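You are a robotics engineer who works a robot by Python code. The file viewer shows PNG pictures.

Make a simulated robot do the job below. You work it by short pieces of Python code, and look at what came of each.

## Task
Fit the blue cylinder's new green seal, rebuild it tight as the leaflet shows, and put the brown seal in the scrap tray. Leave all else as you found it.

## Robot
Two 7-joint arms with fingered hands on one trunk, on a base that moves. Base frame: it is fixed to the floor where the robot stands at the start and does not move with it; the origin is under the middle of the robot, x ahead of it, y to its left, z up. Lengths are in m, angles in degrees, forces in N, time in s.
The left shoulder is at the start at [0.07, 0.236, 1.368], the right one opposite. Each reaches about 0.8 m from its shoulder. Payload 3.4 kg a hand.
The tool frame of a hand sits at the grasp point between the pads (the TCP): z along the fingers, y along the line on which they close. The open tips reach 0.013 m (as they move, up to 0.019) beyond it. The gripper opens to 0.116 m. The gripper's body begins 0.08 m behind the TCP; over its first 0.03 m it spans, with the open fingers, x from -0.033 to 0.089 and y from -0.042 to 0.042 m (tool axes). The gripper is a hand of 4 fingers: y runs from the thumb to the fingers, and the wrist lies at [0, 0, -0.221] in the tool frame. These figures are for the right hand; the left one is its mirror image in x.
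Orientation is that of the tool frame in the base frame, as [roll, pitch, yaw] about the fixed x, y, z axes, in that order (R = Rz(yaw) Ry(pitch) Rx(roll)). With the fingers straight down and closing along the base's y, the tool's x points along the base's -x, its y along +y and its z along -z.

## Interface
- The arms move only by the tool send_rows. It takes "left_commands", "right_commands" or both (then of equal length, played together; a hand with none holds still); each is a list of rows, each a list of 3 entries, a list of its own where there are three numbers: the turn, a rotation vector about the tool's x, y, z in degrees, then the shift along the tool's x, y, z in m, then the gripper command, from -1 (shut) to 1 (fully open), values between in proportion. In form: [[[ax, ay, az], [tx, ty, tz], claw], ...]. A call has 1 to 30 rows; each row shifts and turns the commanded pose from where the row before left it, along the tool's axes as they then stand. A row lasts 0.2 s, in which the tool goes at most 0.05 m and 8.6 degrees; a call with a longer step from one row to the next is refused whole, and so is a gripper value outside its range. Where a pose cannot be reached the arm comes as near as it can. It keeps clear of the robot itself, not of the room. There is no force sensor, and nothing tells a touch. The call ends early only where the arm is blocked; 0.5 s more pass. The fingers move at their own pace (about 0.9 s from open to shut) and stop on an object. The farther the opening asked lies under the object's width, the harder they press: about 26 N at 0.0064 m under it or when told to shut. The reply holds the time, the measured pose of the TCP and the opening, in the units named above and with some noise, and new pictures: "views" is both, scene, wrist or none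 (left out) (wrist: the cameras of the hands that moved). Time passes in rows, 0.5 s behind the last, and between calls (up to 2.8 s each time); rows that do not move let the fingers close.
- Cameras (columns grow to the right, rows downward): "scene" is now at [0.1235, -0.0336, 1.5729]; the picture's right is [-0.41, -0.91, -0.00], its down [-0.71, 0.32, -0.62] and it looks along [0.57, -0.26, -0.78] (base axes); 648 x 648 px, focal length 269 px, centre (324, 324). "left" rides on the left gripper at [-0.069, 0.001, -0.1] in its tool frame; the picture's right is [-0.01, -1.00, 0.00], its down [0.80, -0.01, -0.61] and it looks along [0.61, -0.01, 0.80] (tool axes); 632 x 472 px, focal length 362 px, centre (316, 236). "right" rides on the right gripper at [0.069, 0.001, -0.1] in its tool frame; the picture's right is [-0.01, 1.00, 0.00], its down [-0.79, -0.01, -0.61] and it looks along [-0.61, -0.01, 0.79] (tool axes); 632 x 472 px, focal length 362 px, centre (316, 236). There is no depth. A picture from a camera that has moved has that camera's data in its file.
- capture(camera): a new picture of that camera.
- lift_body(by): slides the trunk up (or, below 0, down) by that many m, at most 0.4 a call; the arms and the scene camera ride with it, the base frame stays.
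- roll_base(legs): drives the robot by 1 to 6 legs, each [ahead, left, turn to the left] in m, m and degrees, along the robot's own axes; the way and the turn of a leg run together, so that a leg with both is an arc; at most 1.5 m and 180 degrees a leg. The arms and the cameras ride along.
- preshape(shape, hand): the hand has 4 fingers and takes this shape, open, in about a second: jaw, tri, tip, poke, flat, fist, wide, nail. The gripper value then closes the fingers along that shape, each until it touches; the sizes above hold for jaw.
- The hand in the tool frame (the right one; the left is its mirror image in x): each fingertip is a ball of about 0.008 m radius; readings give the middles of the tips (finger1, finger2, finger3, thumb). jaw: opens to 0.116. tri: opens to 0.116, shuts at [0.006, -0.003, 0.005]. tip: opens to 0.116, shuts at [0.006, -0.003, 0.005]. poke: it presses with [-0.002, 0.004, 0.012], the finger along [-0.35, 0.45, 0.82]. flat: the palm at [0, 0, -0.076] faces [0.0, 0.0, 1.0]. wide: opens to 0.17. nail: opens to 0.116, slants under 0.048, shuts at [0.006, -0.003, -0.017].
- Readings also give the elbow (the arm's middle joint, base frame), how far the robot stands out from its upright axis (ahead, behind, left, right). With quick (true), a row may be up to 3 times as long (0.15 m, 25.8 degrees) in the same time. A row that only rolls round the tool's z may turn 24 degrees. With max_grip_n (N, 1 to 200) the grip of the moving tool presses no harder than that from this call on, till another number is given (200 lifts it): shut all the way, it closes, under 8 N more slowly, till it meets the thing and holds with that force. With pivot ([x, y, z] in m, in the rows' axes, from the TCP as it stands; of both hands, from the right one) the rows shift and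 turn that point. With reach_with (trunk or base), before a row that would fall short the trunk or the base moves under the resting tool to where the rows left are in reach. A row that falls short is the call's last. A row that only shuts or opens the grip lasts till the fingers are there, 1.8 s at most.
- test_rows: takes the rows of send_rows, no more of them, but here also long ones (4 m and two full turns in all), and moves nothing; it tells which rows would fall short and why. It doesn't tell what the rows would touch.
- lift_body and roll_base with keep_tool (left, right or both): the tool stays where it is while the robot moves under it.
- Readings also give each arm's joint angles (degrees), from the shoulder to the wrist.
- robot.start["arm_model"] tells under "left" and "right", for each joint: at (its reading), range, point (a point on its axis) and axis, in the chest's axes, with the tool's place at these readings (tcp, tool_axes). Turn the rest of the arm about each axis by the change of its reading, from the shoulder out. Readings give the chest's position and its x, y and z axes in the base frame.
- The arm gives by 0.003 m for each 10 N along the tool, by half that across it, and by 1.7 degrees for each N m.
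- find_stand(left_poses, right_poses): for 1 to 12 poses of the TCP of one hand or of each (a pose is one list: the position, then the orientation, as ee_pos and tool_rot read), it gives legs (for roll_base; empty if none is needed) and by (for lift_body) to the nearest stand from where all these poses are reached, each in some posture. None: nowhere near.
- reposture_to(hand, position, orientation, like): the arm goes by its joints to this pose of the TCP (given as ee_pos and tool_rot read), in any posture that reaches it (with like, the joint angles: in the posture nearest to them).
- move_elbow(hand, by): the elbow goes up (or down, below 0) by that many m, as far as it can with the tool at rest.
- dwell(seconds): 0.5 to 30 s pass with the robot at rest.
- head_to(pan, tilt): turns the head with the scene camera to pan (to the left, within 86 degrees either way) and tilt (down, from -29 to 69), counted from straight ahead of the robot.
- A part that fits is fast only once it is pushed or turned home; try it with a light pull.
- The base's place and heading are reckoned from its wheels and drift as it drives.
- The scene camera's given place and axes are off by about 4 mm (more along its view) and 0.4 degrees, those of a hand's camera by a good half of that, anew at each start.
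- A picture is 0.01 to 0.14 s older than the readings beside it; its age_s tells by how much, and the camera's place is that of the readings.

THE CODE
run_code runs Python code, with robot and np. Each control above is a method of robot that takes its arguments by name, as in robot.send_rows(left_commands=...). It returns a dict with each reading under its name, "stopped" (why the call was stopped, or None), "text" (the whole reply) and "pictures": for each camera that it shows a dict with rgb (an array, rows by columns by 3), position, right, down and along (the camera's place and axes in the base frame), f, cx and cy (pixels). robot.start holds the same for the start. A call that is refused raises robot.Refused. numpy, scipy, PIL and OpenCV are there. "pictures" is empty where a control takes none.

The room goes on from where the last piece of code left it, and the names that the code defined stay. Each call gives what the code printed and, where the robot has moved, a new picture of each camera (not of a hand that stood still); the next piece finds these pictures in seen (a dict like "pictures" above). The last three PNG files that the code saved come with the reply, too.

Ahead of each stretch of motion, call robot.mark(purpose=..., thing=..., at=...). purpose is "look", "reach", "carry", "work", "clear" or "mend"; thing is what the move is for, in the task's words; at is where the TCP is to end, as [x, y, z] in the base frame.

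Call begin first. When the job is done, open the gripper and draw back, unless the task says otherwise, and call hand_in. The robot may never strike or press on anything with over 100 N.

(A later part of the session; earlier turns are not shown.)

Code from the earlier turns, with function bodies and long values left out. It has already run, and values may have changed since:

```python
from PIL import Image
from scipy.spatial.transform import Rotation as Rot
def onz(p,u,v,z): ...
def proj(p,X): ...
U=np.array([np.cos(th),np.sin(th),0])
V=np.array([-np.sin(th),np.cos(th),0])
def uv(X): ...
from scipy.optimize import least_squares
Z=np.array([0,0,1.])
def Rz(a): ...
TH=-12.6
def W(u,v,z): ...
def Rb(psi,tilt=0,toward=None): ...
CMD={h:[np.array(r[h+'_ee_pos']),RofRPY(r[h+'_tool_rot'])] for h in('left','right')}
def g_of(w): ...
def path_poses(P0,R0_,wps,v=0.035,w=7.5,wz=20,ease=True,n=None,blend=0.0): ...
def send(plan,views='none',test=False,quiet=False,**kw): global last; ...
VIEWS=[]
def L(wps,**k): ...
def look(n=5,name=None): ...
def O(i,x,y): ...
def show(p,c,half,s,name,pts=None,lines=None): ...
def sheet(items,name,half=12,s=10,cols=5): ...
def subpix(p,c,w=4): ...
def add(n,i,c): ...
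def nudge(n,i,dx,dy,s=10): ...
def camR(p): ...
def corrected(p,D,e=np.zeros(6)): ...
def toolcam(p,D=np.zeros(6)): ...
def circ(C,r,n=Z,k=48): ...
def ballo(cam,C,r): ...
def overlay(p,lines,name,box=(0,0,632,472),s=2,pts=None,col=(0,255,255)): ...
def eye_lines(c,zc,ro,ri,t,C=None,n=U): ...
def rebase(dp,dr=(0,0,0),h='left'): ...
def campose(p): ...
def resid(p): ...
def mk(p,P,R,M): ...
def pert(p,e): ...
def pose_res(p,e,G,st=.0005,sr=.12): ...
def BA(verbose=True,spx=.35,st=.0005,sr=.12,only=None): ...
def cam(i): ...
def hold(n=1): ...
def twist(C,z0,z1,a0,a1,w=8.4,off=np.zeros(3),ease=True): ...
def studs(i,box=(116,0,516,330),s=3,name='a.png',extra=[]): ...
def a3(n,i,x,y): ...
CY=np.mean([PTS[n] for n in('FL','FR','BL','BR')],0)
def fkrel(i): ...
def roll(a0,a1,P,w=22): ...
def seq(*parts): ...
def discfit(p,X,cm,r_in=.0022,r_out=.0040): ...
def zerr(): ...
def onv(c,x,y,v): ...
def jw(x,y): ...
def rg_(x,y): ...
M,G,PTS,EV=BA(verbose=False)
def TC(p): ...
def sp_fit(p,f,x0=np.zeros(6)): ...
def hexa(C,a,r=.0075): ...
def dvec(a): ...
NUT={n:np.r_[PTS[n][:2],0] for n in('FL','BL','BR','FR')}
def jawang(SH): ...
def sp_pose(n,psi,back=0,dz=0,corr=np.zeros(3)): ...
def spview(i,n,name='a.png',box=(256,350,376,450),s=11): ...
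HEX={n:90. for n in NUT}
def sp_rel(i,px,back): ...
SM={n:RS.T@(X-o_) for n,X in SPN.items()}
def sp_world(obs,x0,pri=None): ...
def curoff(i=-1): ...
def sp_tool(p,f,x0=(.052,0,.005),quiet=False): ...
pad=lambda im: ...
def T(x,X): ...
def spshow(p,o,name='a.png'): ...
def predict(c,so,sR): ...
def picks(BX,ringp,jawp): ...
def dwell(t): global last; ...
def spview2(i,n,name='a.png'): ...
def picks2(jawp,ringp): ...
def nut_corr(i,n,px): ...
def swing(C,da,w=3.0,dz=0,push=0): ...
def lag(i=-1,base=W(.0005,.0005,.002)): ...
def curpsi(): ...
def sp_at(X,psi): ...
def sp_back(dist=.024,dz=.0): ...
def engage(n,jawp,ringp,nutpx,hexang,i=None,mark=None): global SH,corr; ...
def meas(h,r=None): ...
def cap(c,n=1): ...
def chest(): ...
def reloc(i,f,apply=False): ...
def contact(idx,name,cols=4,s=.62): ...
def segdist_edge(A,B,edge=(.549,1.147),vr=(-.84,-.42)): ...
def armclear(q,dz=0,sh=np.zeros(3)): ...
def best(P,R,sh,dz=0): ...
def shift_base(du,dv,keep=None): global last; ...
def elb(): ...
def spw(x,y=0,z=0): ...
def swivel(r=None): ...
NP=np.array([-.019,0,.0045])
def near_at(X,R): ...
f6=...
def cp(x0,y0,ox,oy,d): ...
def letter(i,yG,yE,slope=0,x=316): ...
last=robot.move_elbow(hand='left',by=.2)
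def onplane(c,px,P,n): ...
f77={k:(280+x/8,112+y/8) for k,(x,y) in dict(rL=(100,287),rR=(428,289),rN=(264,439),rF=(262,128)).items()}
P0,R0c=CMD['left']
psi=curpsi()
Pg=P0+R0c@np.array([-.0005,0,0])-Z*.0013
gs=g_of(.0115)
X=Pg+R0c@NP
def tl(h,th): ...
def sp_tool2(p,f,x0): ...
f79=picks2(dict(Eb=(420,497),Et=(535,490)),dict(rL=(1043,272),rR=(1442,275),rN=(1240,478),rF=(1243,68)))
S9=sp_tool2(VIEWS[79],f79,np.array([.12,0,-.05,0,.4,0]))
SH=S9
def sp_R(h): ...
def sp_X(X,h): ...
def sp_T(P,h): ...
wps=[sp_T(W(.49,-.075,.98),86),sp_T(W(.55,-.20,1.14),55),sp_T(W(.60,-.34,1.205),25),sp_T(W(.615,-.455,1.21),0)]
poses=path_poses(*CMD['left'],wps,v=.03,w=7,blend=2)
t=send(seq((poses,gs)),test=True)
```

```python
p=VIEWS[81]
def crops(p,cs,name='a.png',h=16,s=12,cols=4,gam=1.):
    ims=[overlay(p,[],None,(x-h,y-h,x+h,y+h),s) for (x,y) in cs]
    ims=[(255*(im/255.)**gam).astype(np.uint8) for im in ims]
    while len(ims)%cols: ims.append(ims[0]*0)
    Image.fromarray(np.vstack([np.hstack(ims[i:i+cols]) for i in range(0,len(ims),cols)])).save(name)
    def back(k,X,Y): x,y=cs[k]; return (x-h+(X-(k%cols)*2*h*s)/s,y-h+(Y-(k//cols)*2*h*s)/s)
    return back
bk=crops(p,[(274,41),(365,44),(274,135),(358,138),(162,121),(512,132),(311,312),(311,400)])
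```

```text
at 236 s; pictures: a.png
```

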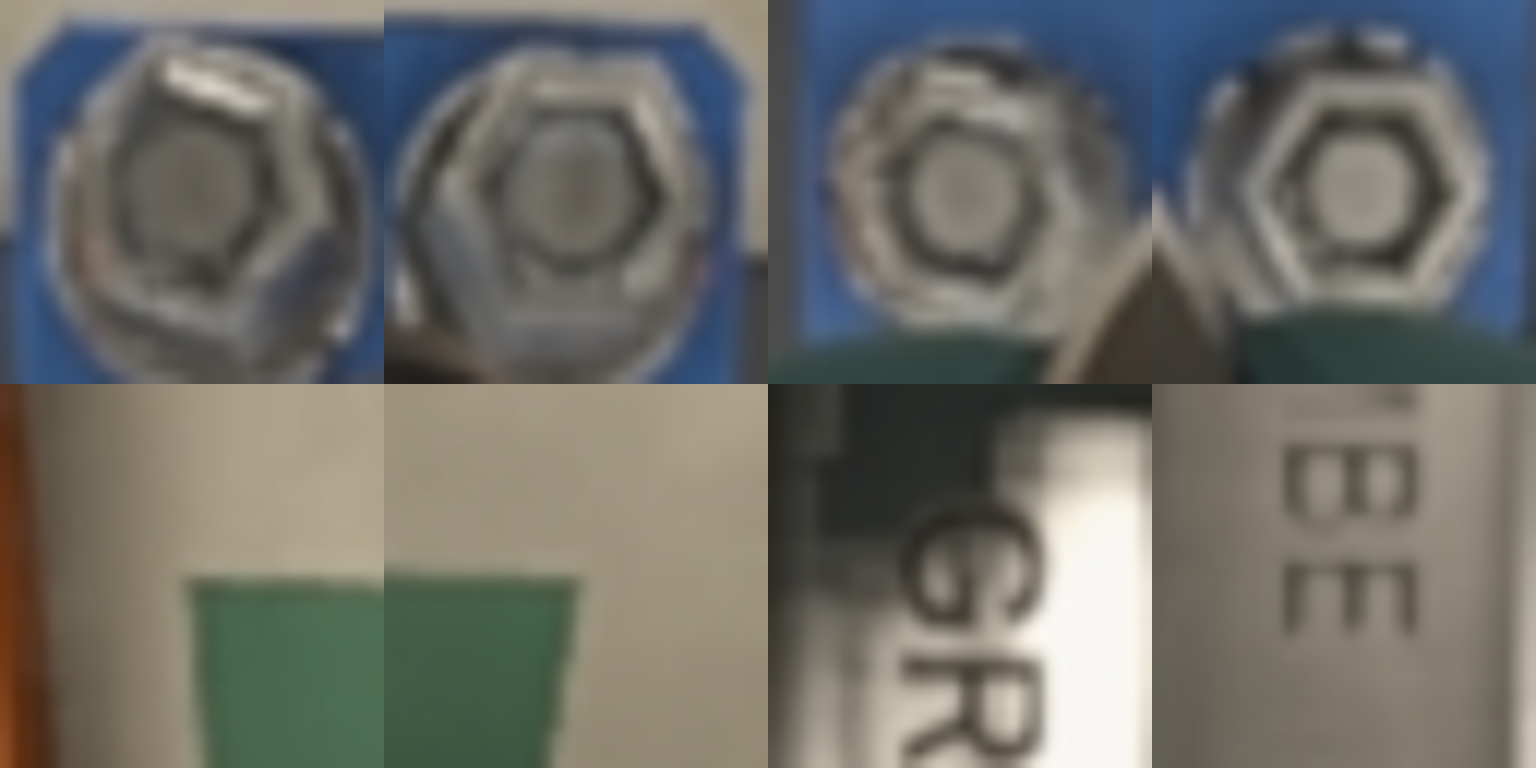

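```python
f81=dict(BL=bk(0,190,190),BR=bk(1,572,185),FL=bk(2,962,197),FR=bk(3,1361,188),matBL=bk(4,188,577)+(.7,),matBR=bk(5,582,578)+(.7,))
reloc(81,f81)
l81=dict(G=bk(6,978,505),Eb=bk(7,1292,637),Et=bk(7,1412,635))
ims=[]
for i,(x,y) in[(75,(326,226)),(77,(313,278)),(78,(314,314)),(56,(304,302)),(60,(318,217))]:
    im=overlay(VIEWS[i],[],None,(x-16,y-62,x+16,y+62),9); ims.append((255*(im/255.)**.8).astype(np.uint8))
Image.fromarray(np.hstack(ims)).save('a.png')
bk2=crops(VIEWS[75],[(318,327),(318,33),(356,20),(337,114)],'b.png')
overlay(VIEWS[81],[],'c.png',(280,125,352,197),10)
```

```text
shift mm [ 0.4 -0.5  0.1] rot [ 0.    0.01 -0.01] res [-1.2 -0.9  0.4  2.   0.4 -0.9  0.4 -0.4 -0.4  0.8  0.5 -0.1  0.2  0.
  0.2]
true [ 0.6159 -0.452   1.2115] cmd [ 0.615 -0.455  1.21 ] rot vs cmd [0.04 0.09 0.1 ]
at 236 s; pictures: a.png, b.png, c.png
```

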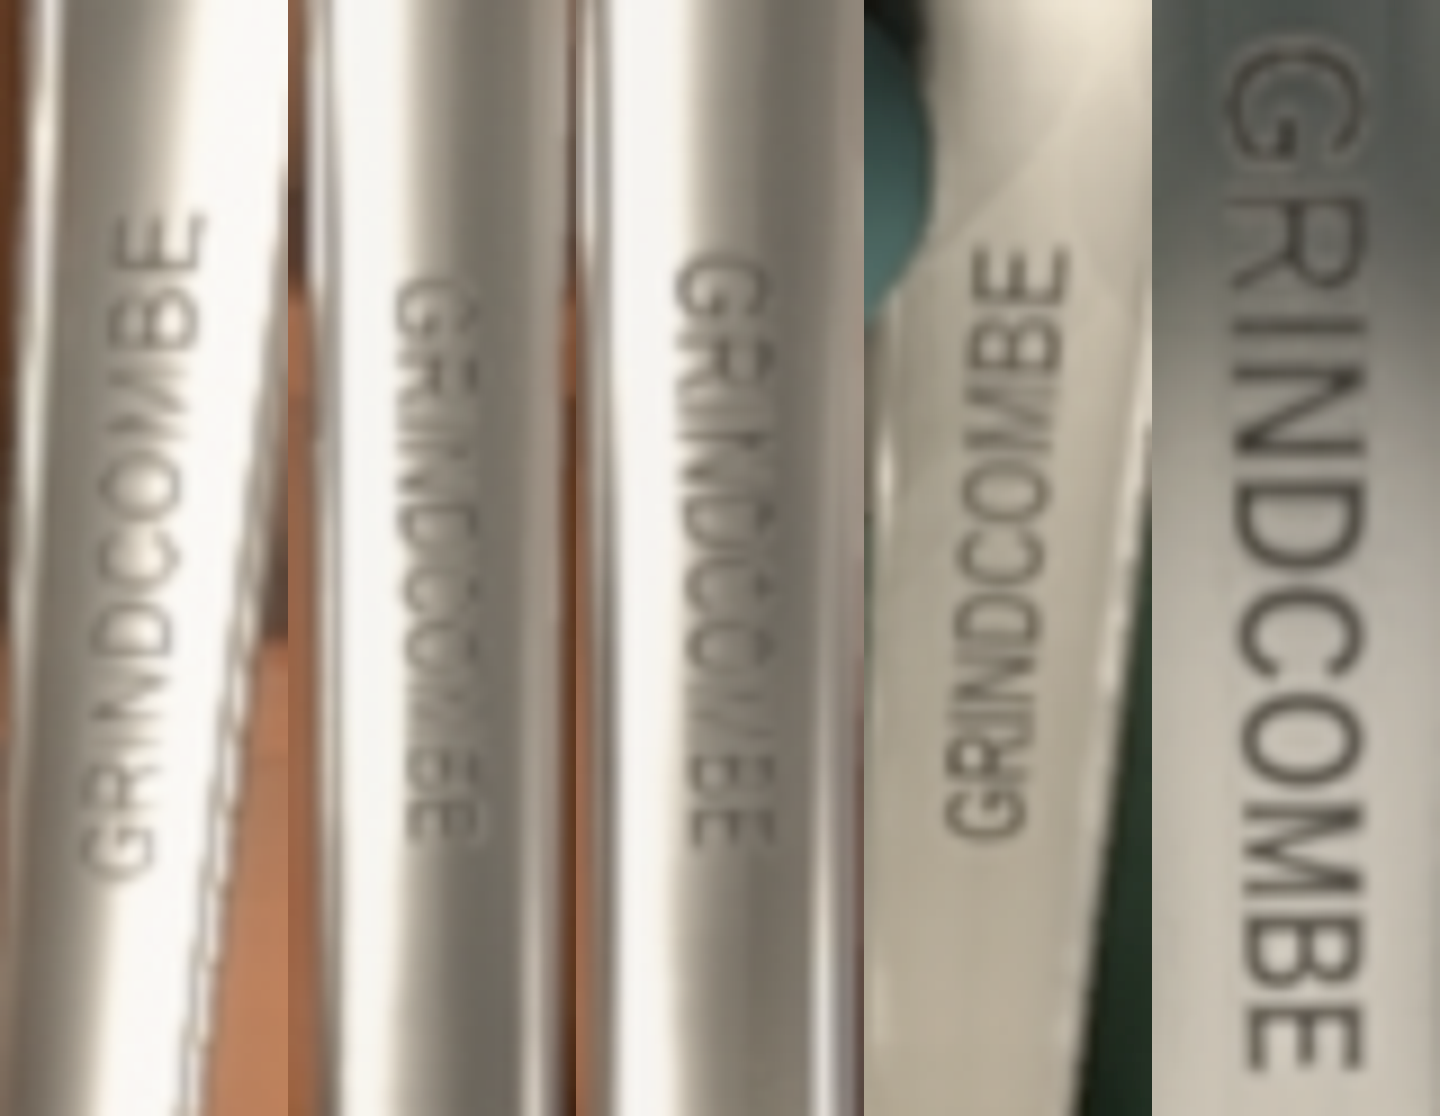

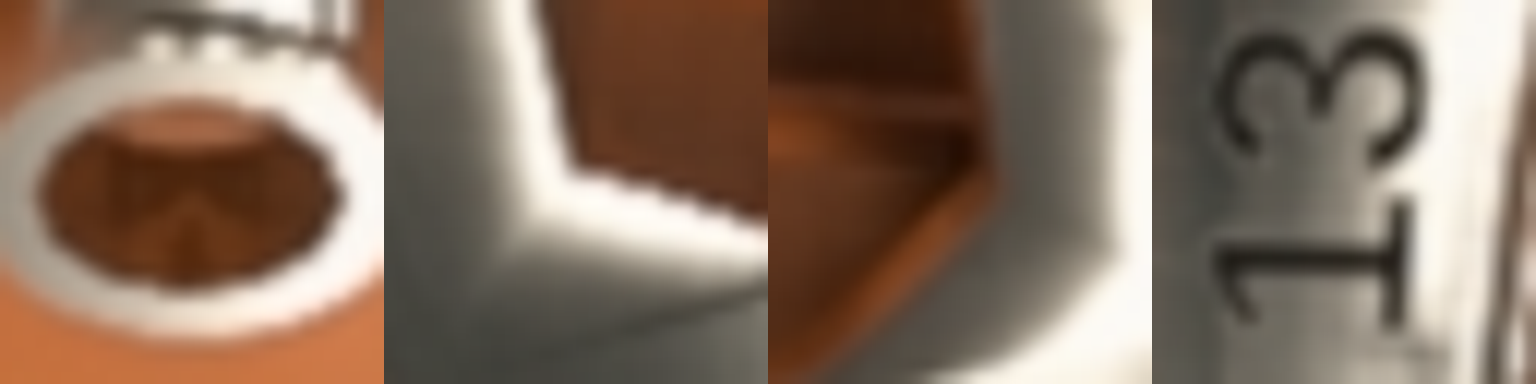

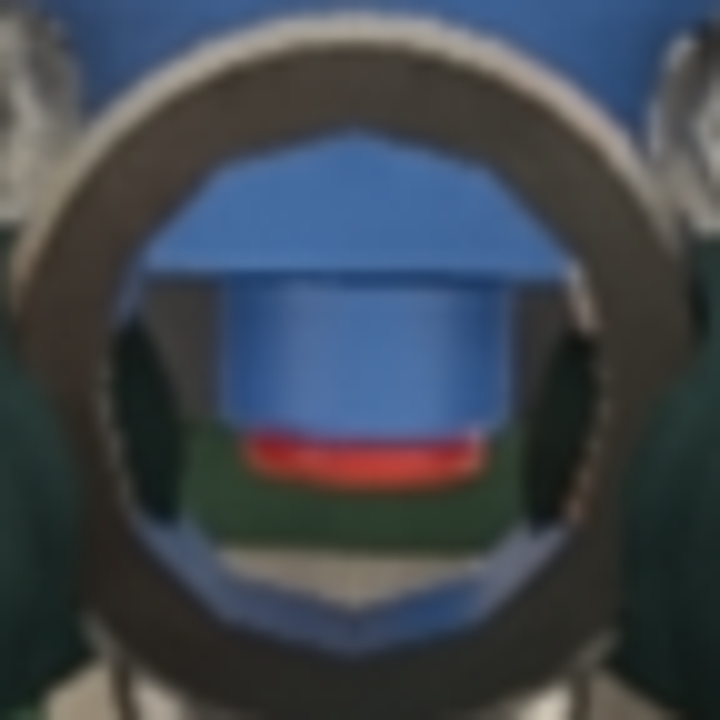

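```python
def lt(x0,y0,k,d): return {n:(x0+(x-288*k)/9,y0+y/9) for n,(x,y) in d.items()}
O={}
O[75]=dict(lt(310,164,0,dict(G=(118,880),Et=(120,212),Eb=(205,218))),rR=bk2(0,38,195),rL=bk2(0,345,197),rN=bk2(0,195,97),rF=bk2(0,185,293),sC=bk2(1,570,172),sA=bk2(2,995,188),s1=bk2(3,1393,328))
O[77]=dict(f77,**lt(297,216,1,dict(G=(436,282),Eb=(411,843),Et=(483,843))))
O[78]=dict(picks2(dict(sA=(395,588),sC=(680,548),sTA=(468,735),sTC=(760,688),s1=(438,172)),dict(rL=(1037,318),rR=(1434,322),rN=(1237,500),rF=(1235,143))),**lt(298,252,2,dict(G=(722,255),Eb=(695,847),Et=(773,845))))
O[56]=dict(f6,**lt(288,240,3,dict(G=(985,840),Et=(980,246),Eb=(1066,249))),rN=(267+418/14,350+483/14),rF=(267+412/14,350+680/14))
O[60]=dict({k:(283+x/10,315+y/10) for k,(x,y) in dict(sA=(225,603),sC=(527,560),sTC=(603,722),s1=(264,100)).items()},**lt(302,155,4,dict(G=(1298,47),Eb=(1250,1072),Et=(1357,1075))))
names=['sA','sC','sTA','sTC','s1','rL','rR','rN','rF','G','Eb','Et']; SM0={k:v.copy() for k,v in SM.items()}
ids=list(O); x0p={75:[-.06,0,.036,0,0,np.pi],56:[-.035,0,.011,0,0,np.pi],77:[.134,0,.028,0,0,0],78:[.13,0,.003,0,0,0],60:[.074,0,-.009,0,0,0]}
Rn=np.diag([-1.,1,-1])
def unpack(x): return {n:SM0[n]+x[3*k:3*k+3] for k,n in enumerate(names)},{i:x[36+6*j:42+6*j] for j,i in enumerate(ids)}
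def res(x):
    S,Ps=unpack(x); out=[]
    for i in ids:
        q=Ps[i]; Rq=Rot.from_euler('xyz',q[3:]); tc=TC(VIEWS[i])
        out+=[(proj(tc,Rq.apply(Rn@S[n])+q[:3])-px)/.35 for n,px in O[i].items()]+[[q[3]/.03,q[4]/.03]]
    out+=[x[:36]/.001,[(S['rL'][0]+S['rR'][0])/2/.0005-.15015/.0005],[(S['sA'][0]+S['sC'][0]-.0075)/.0004]]
    out+=[[(S['rL'][2]-S['rR'][2])/.0001,(S['rN'][2]-S['rF'][2])/.0001,(S['rN'][2]-S['rL'][2])/.0001,(S['sA'][2]-S['sC'][2])/.0001,(S['sTA'][2]-S['sA'][2])/.0002,(S['sTC'][2]-S['sA'][2])/.0002,(S['Eb'][2]-S['Et'][2])/.0001,(S['G'][2]-S['Et'][2])/.0001,(S['s1'][2]-S['Et'][2])/.0002]]
    out+=[(Ps[77][3:]-Ps[78][3:])/.003,[(Ps[77][2]-Ps[78][2]-.0248)/.0007]]
    return np.concatenate(out)
s=least_squares(res,np.r_[np.zeros(36),np.concatenate([x0p[i] for i in ids])],x_scale=1e-3,loss='soft_l1'); S_,Ps=unpack(s.x)
print('rms',np.sqrt(np.mean(s.fun**2)).round(2)); print({n:(S_[n]*1000).round(1).tolist() for n in names}); print({i:np.r_[Ps[i][:3]*1000,np.degrees(Ps[i][3:])].round(1).tolist() for i in ids})
f81s=dict(l81,rF=(280+35.5,125+12.8),rN=(280+35.0,125+65.5),rL=(280+10.5,125+39.0),rR=(280+60.3,125+39.3))
print('old'); S_old=sp_tool2(VIEWS[81],f81s,np.array([.12,0,-.05,0,.4,0]))
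SM.update(S_); SM['rc']=(SM['rL']+SM['rR'])/2
mid=(SM['sA']+SM['sC'])/2; ax=((SM['sTA']+SM['sTC'])/2-mid); ax[2]=0; ax/=np.linalg.norm(ax); print('jaw angle',np.degrees(np.arctan2(-ax[1],-ax[0])),'width',np.linalg.norm(SM['sA']-SM['sC']))
SM['nut']=SM0['nut']+mid-(SM0['sA']+SM0['sC'])/2; SM['axis']=SM0['axis']+mid-(SM0['sA']+SM0['sC'])/2
print('new'); S_new=sp_tool2(VIEWS[81],f81s,np.array([.12,0,-.05,0,.4,0]))
```

```text
rms 0.67
{'sA': [1.9, 4.1, 2.6], 'sC': [5.6, -8.9, 2.6], 'sTA': [-11.7, 0.4, 2.9], 'sTC': [-7.7, -13.0, 2.5], 's1': [35.9, 1.9, 2.4], 'rL': [150.1, 7.2, 4.8], 'rR': [150.2, -7.2, 4.9], 'rN': [142.8, -0.1, 4.9], 'rF': [157.1, 0.1, 4.9], 'G': [103.3, -0.4, 2.5], 'Eb': [62.5, 0.8, 2.4], 'Et': [62.5, -3.1, 2.5]}
{75: [-57.5, -9.5, 35.0, 1.2, -0.0, 182.8], 77: [131.9, 0.9, 26.0, 0.1, -0.4, 0.1], 78: [128.1, 0.5, 1.3, 0.1, -0.3, 0.1], 56: [-34.4, -2.6, 11.8, 0.1, -0.7, 184.4], 60: [73.7, -0.5, -9.0, 0.4, -1.0, -0.0]}
old
rot [-0.2 21.   1.1] res 0.5 nut [ 0.1183 -0.0009 -0.0535] ring mid [-0.0209 -0.0001  0.0025] x.112 [ 0.0146  0.0007 -0.0111]
jaw angle 15.912990602257503 width 0.013527000276692245
new
rot [-2.3 18.8  1.5] res 0.8 nut [ 0.1184 -0.0006 -0.0515] ring mid [-0.0228  0.0001 -0.0008] x.112 [ 0.0131  0.0008 -0.013 ]
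at 236 s; pictures: none, as the robot has not moved
```

```python
reloc(81,f81,True)
SH=dict(S_new); SH['nut']=(S_old['nut']+S_new['nut'])/2; SH['R']=Rot.from_matrix(np.array([S_old['R'],S_new['R']])).mean().as_matrix()
SH['R']=Rot.from_rotvec([np.radians(1.0),0,0]).as_matrix()@SH['R']
JA=15.0; bias=W(.0003,.0003,.0015)
def sp_N(n,hexang,back=0,z=1.0735,side=0): return sp_X(NUT[n]+dvec(hexang)*back+dvec(hexang+90)*side+Z*z-bias,hexang-JA)
t=sp_N('FR',-90,.027,1.0745); print(uv(t[0]))
wps=[sp_T(W(.65,-.56,1.20),-55),sp_T(W(.63,-.645,1.15),-100),(t[0]+Z*.03,t[1]),t]
poses=path_poses(*CMD['left'],wps,v=.028,w=7,blend=1.2); print(len(poses),[uv(P+R@SH['nut']).round(3).tolist() for P,R in poses])
tt=send(seq((poses,gs)),test=True)
if 'every row' in tt['text']:
    send(seq((poses,gs),(poses[-1:],gs))); elb(); print(last['left_fingertips']); p=look(6,'a.png')
    s=cap('scene',12); p['scene']=s; overlay(s,[],'b.png',(265,290,345,350),14)
```

```text
shift mm [ 0.4 -0.5  0.1] rot [ 0.    0.01 -0.01] res [-1.2 -0.9  0.4  2.   0.4 -0.9  0.4 -0.4 -0.4  0.8  0.5 -0.1  0.2  0.
  0.2]
true [ 0.6159 -0.452   1.2115] cmd [ 0.615 -0.455  1.21 ] rot vs cmd [0.04 0.09 0.1 ]
[ 0.6136 -0.6373  1.0639]
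19 [[0.489, -0.454, 1.214], [0.493, -0.453, 1.214], [0.501, -0.451, 1.213], [0.51, -0.45, 1.212], [0.521, -0.449, 1.211], [0.533, -0.45, 1.211], [0.547, -0.451, 1.21], [0.562, -0.454, 1.209], [0.575, -0.458, 1.205], [0.587, -0.463, 1.198], [0.598, -0.47, 1.191], [0.61, -0.479, 1.183], [0.622, -0.489, 1.175], [0.635, -0.501, 1.167], [0.646, -0.511, 1.154], [0.646, -0.514, 1.135], [0.646, -0.513, 1.108], [0.643, -0.512, 1.085], [0.643, -0.512, 1.073]]
every row is in reach
left fingertips at the last pose, as now bent (base frame): [[0.461, -0.779, 1.068], [0.471, -0.744, 1.057], [0.462, -0.739, 1.058], [0.437, -0.768, 1.068]]
left uvz [ 0.6125 -0.64    1.0646] err mm [-1.1 -2.7  0.7] rot err [ 0.17  0.16 -0.15] w 0.0155 q [66.1, 44.8, -76.2, 96.7, -93.2, 74.2, -133.2] chest z 1.37 
elbow [ 0.464 -0.312  1.288] wrist [ 0.633 -0.568  1.273] forearm-leaflet 0.133
[[-0.0186, 0.0127, 0.0024], [0.0182, 0.0061, 0.0017], [0.0187, -0.0038, 0.0001], [-0.0192, -0.0131, 0.0028]]
view 82
at 241 s; pictures: scene, left, a.png, b.png
```

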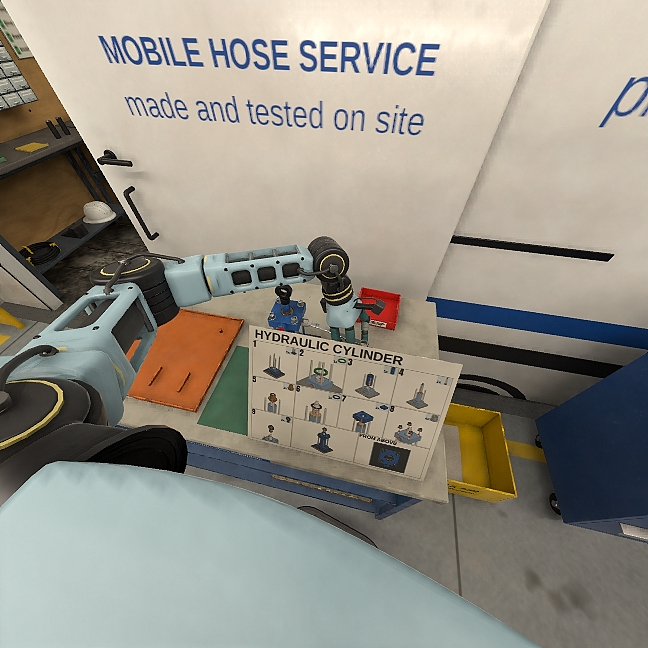

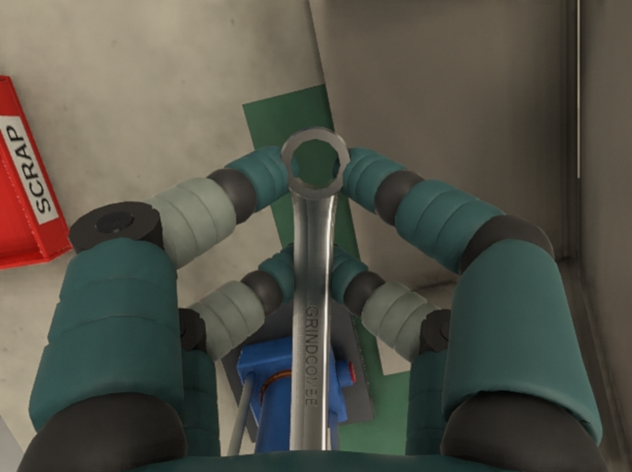

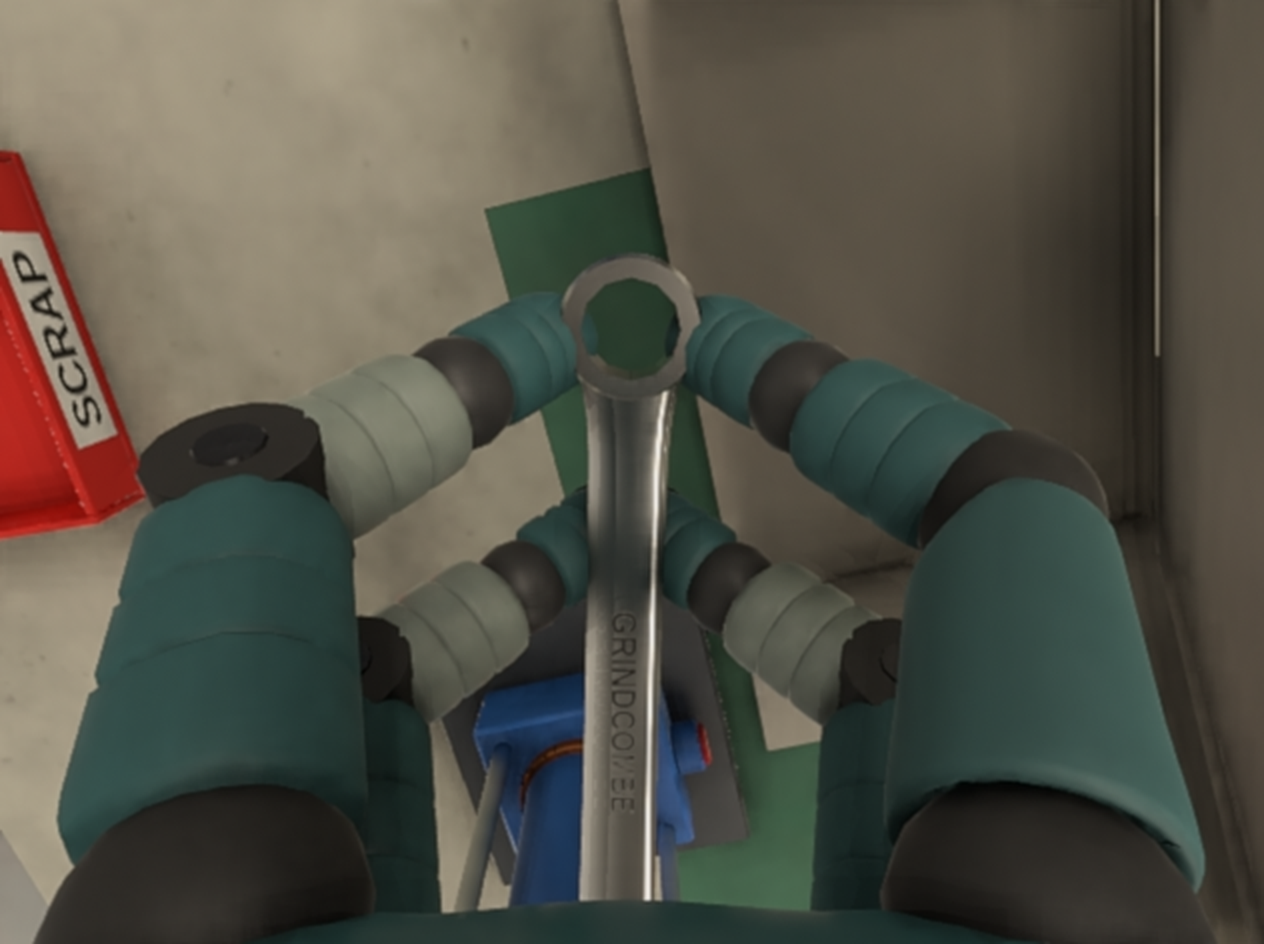

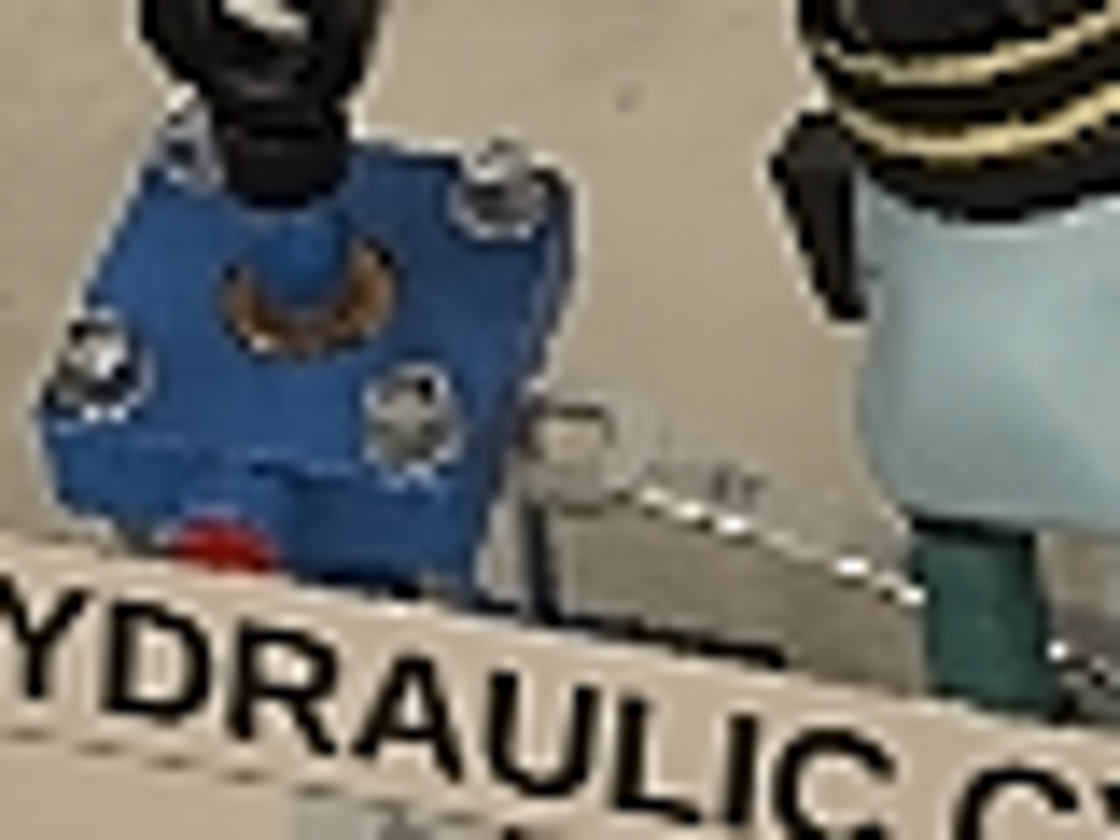

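```python
def truepose(i=-1):
    p=VIEWS[i]; Pc,Rc=campose(p); return (2*Pc+p['meas'][0])/3,Rot.from_matrix(np.array([Rc,Rc,p['meas'][1]])).mean().as_matrix()
def jaw_lines(P,R):
    o=SH['nut']-SH['R']@SM['nut']; T=lambda X:P+R@(o+SH['R']@np.array(X))
    c0=SM['nut']; arc=[c0+.0140*np.array([np.cos(a),np.sin(a),0]) for a in np.radians(np.linspace(-135,165,25))]
    mouth=[SM[k] for k in('sTA','sA','sB','sC','sTC')]
    sh=[[.016,.008,.002],[.04,.0055,.002],[.14,.006,.002]]; sh2=[[.016,-.008,.002],[.04,-.0055,.002],[.14,-.006,.002]]
    return [np.array([T(x) for x in l]) for l in(arc,mouth,sh,sh2)]
def sceneview(i=-1,off=(0,0),box=(265,290,345,350),s=14,name='b.png'):
    sc=dict(VIEWS[i]['scene']); sc['cx']+=off[0]; sc['cy']+=off[1]; P,R=truepose(i)
    ln=[proj(sc,l) for l in jaw_lines(P,R)]+[proj(sc,hexa(NUT[n]+Z*1.0755,HEX[n])) for n in NUT]
    sq=np.array([CY+W(a*.04,b*.04,0)+Z*(1.063-CY[2]) for a,b in[(1,1),(1,-1),(-1,-1),(-1,1),(1,1)]]); ln.append(proj(sc,sq))
    overlay(sc,ln,name,box,s); print('jaw seat',uv(P+R@SH['nut']))
print(CY); sceneview()
c=cam(82); print(proj(c,PTS['matBR']),subpix(VIEWS[82],(242.5,104.5)))
```

```text
[ 0.557  -0.5912  0.    ]
jaw seat [ 0.6425 -0.5144  1.0736]
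[243.7943 102.4102] (242.04034423828125, 104.76970672607422)
at 241 s; pictures: b.png
```

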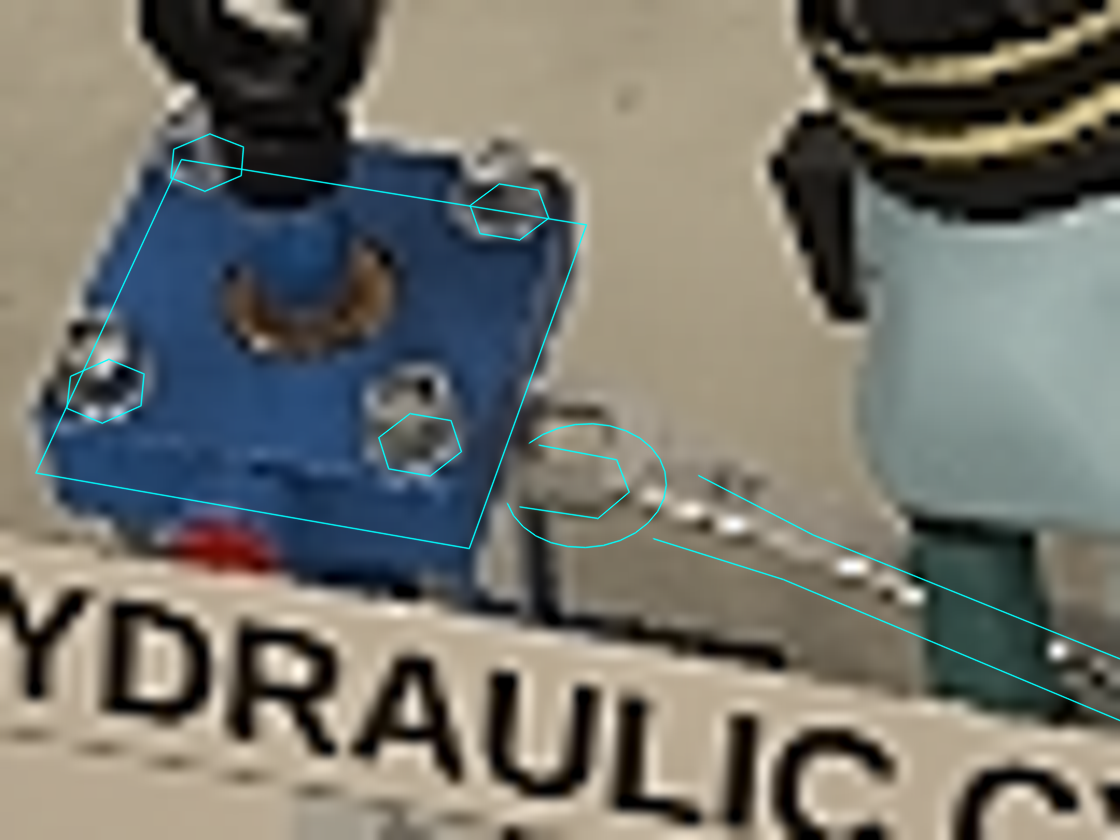

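```python
sceneview(off=(-.7,-3.65)); VIEWS[82]['load']=20; c=cam(82); print(uv(c['P']),proj(c,PTS['matBR']),uv(onz(c,242.04,104.77,.8811)))
rod=[np.array([NUT[n]+Z*z+d for z in(.925,1.039)]) for n in NUT for d in(U*.004,-U*.004)]
overlay(c,[proj(c,r) for r in rod]+[proj(c,circ(CY+Z*.9305,.028))],'a.png',(210,320,400,460),7)
```

```text
jaw seat [ 0.6425 -0.5144  1.0736]
[ 0.6124 -0.6399  1.0644] [243.2059 104.8655] [ 0.6551 -0.6961  0.8811]
at 241 s; pictures: b.png, a.png
```

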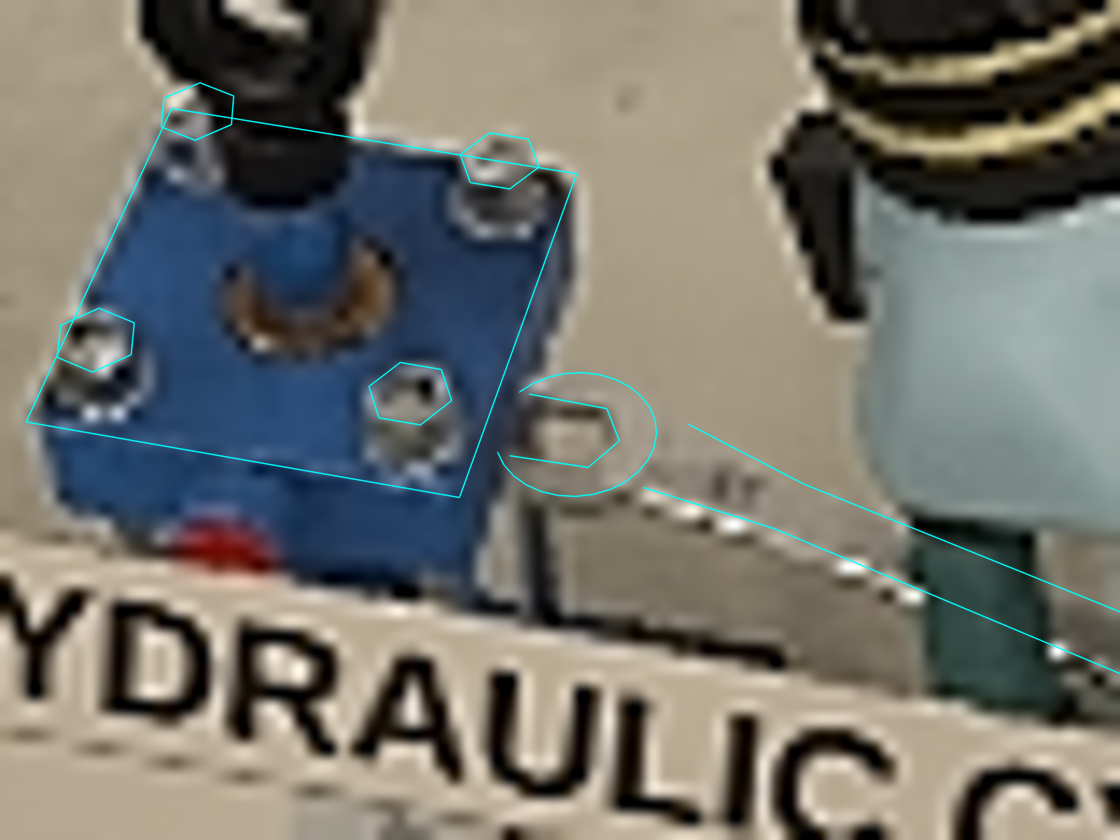

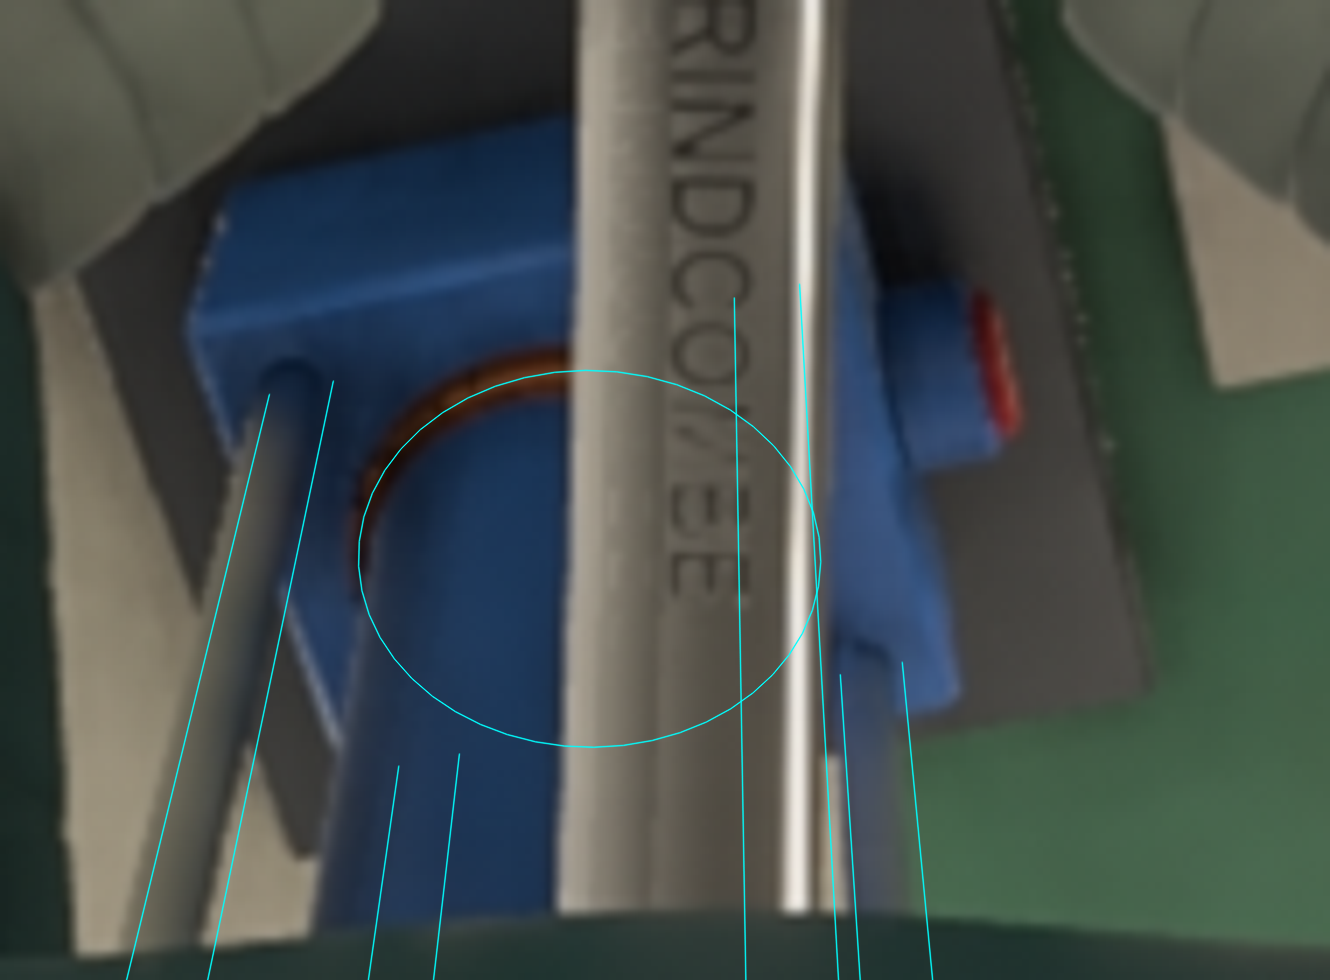

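```python
def slide_on(n,hexang,fix,z=1.0737,push=.0005):
    "fix: true-minus-measured correction of the hand's place"
    global bias
    P,R=truepose(); bias=P+R@SH['nut']+fix-(CMD['left'][0]+CMD['left'][1]@SH['nut']); print('bias',(uv(bias)*1000).round(1))
    L([sp_N(n,hexang,.021,z),sp_N(n,hexang,-push,z)],v=.006,quiet=True)
def state(name='a.png'):
    p=look(6); P,R=truepose(); e=P+R@SH['nut']-bias-(CMD['left'][0]+CMD['left'][1]@SH['nut']); e0=P-bias-CMD['left'][0]
    hh=CMD['left'][1]@SH['R'][:,0]; h=np.degrees(np.arctan2(hh@V,hh@U))
    print('h',round(h,1),'hand lag (along, across, up) mm',np.round([e0@dvec(h)*1000,e0@dvec(h+90)*1000,e0[2]*1000],1),'tips y',np.round(np.array(p['tips'])[:,1]*1000,1))
    p['scene']=cap('scene',10); return p
robot.mark(purpose='work',thing='loosen the front-right flange nut with the spanner',at=sp_N('FR',-45)[0].tolist())
slide_on('FR',-90,W(-.0008,0,0)); p=state(); sceneview(off=(-.7,-3.65),name='b.png')
send(seq((swing(NUT['FR']-bias,14,3),gs)),quiet=True); p=state(); sceneview(off=(-.7,-3.65),name='c.png')
Image.fromarray(np.hstack([VIEWS[i]['rgb'][100:,216:416] for i in(-3,-2,-1)])).resize((1500,930),Image.LANCZOS).save('a.png')
```

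```text
bias [-1.6 -2.8  0.6]
view 83
h -105.0 hand lag (along, across, up) mm [ 2.1 -1.1  0.2] tips y [ 12.7   6.1  -5.4 -13.1]
jaw seat [ 0.6426 -0.4857  1.0741]
view 84
h -91.0 hand lag (along, across, up) mm [ 2.1 -4.1 -0.2] tips y [ 11.2   4.8  -5.4 -15.2]
jaw seat [ 0.641  -0.4858  1.0736]
at 244 s; pictures: scene, left, b.png, c.png, a.png
```

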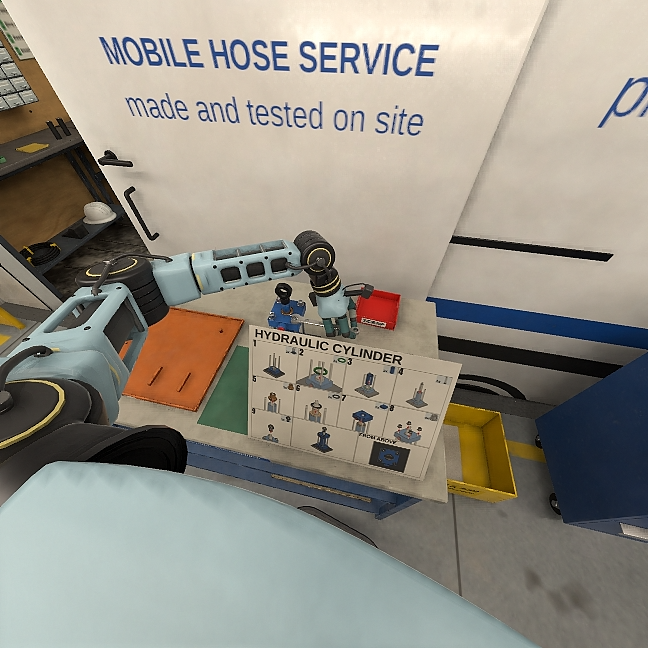

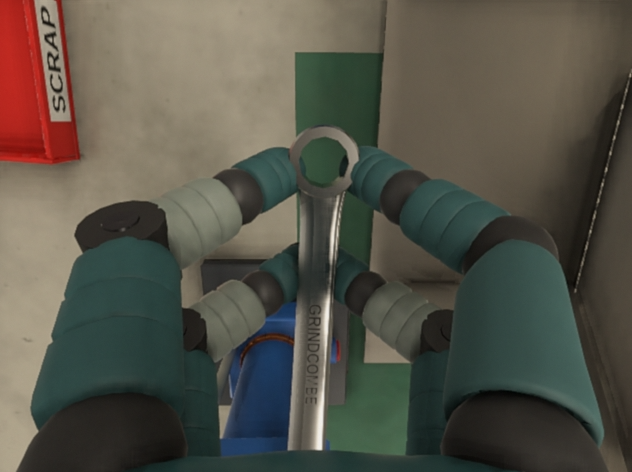

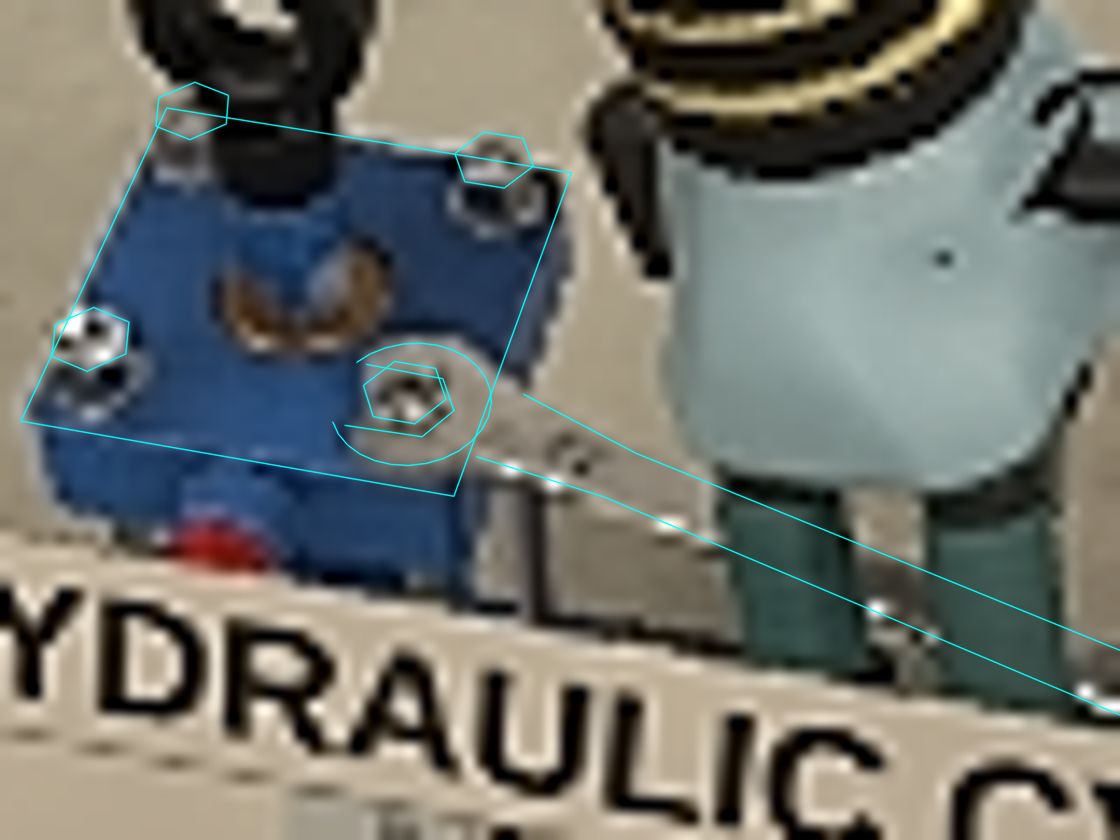

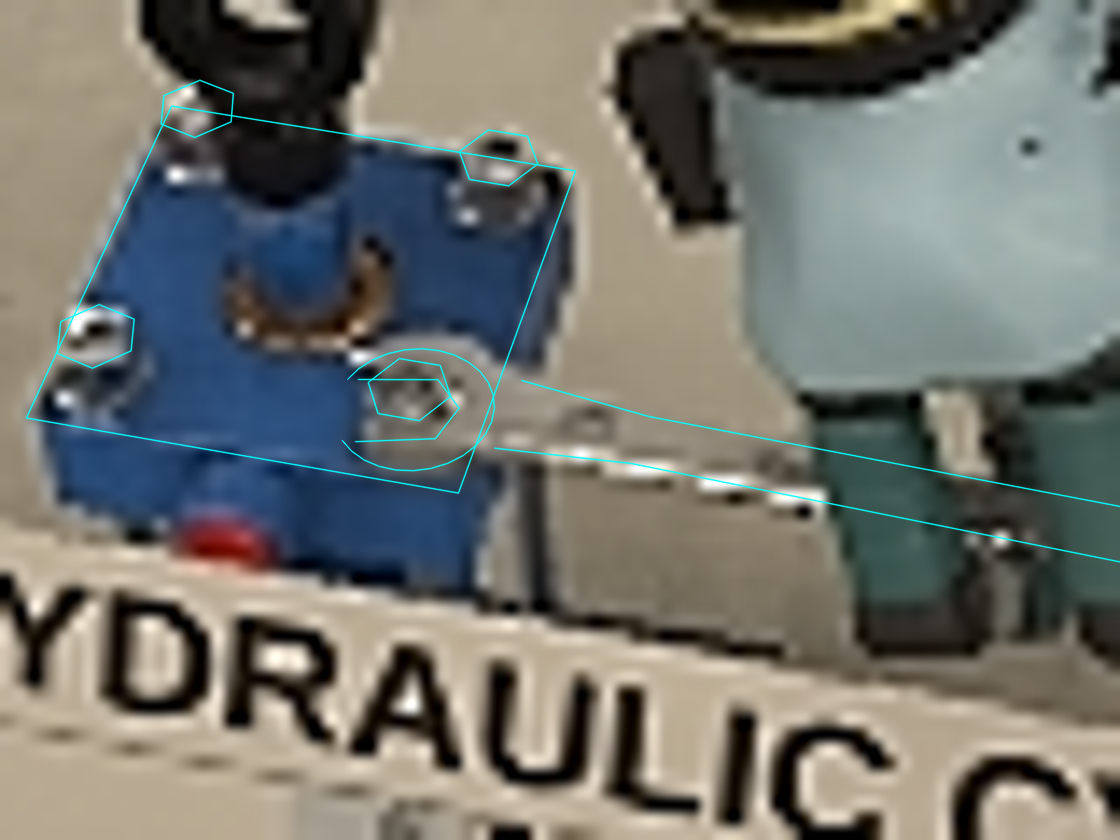

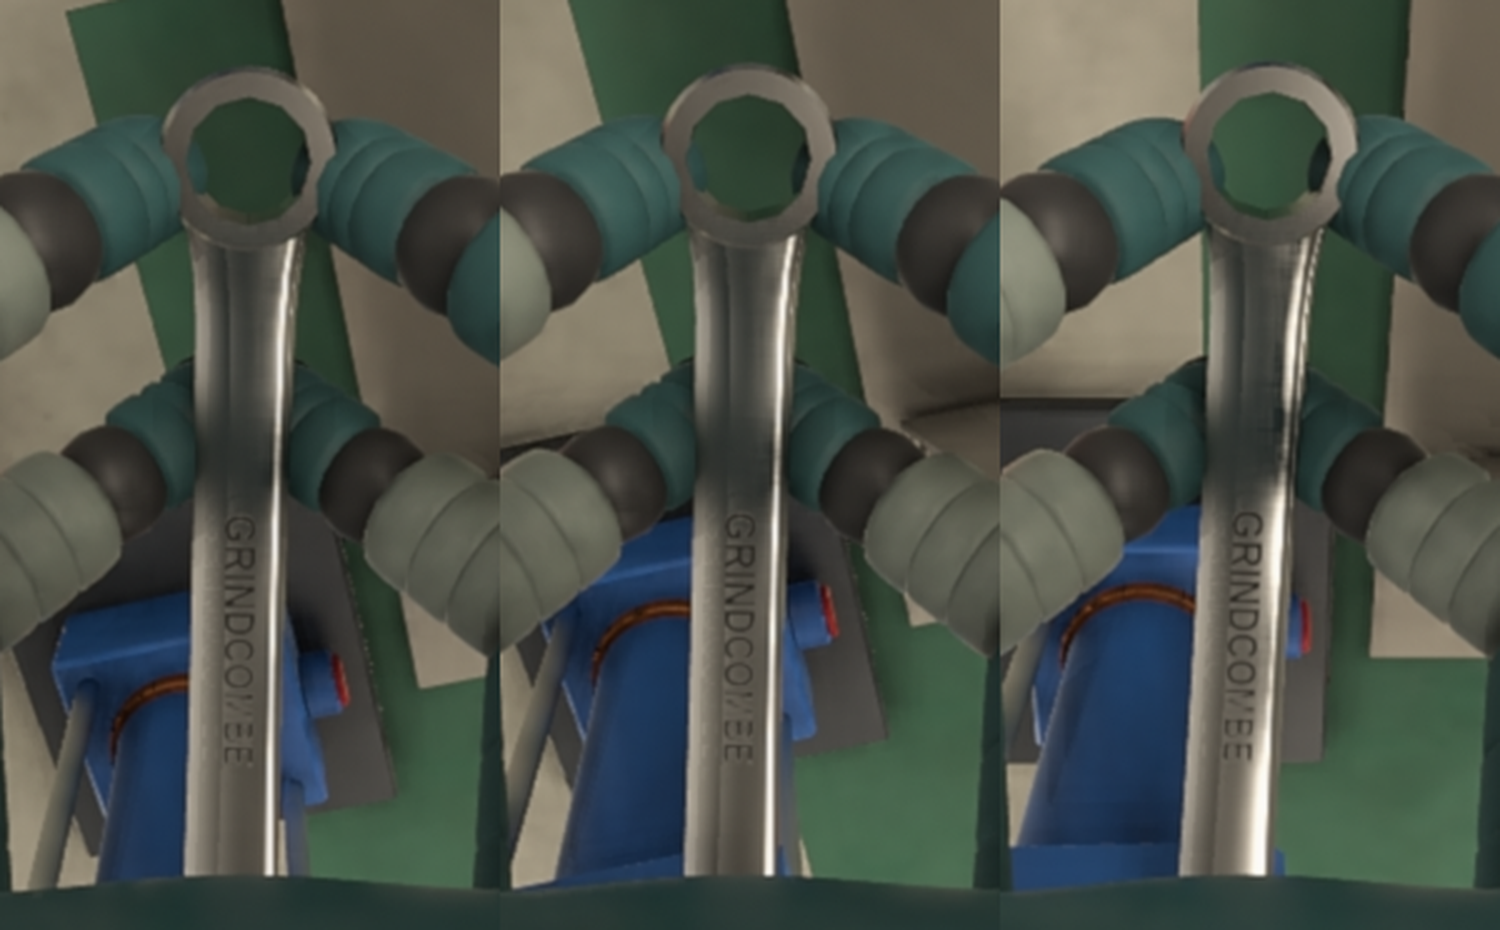

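```python
def swing2(n,h0,h1,z=1.0737,b0=0,b1=0,w=3):
    N=max(2,int(np.ceil(abs(h1-h0)/w+1))); wt=np.ones(N); wt[0]=wt[-1]=.6
    return [sp_N(n,h0+(h1-h0)*x,b0+(b1-b0)*x,z) for x in np.cumsum(wt)/wt.sum()]
send(seq((swing2('FR',-76,-44,b0=-.0003,b1=.0005),gs)),quiet=True); p=state(); sceneview(off=(-.7,-3.65),name='c.png')
Image.fromarray(np.hstack([VIEWS[i]['rgb'][100:,216:416] for i in(82,-2,-1)])).resize((1500,930),Image.LANCZOS).save('a.png')
```

```text
view 85
h -59.0 hand lag (along, across, up) mm [ 0.1  0.2 -1.1] tips y [ 11.6   4.8  -5.4 -14. ]
jaw seat [ 0.6448 -0.4842  1.0719]
at 247 s; pictures: scene, left, c.png, a.png
```

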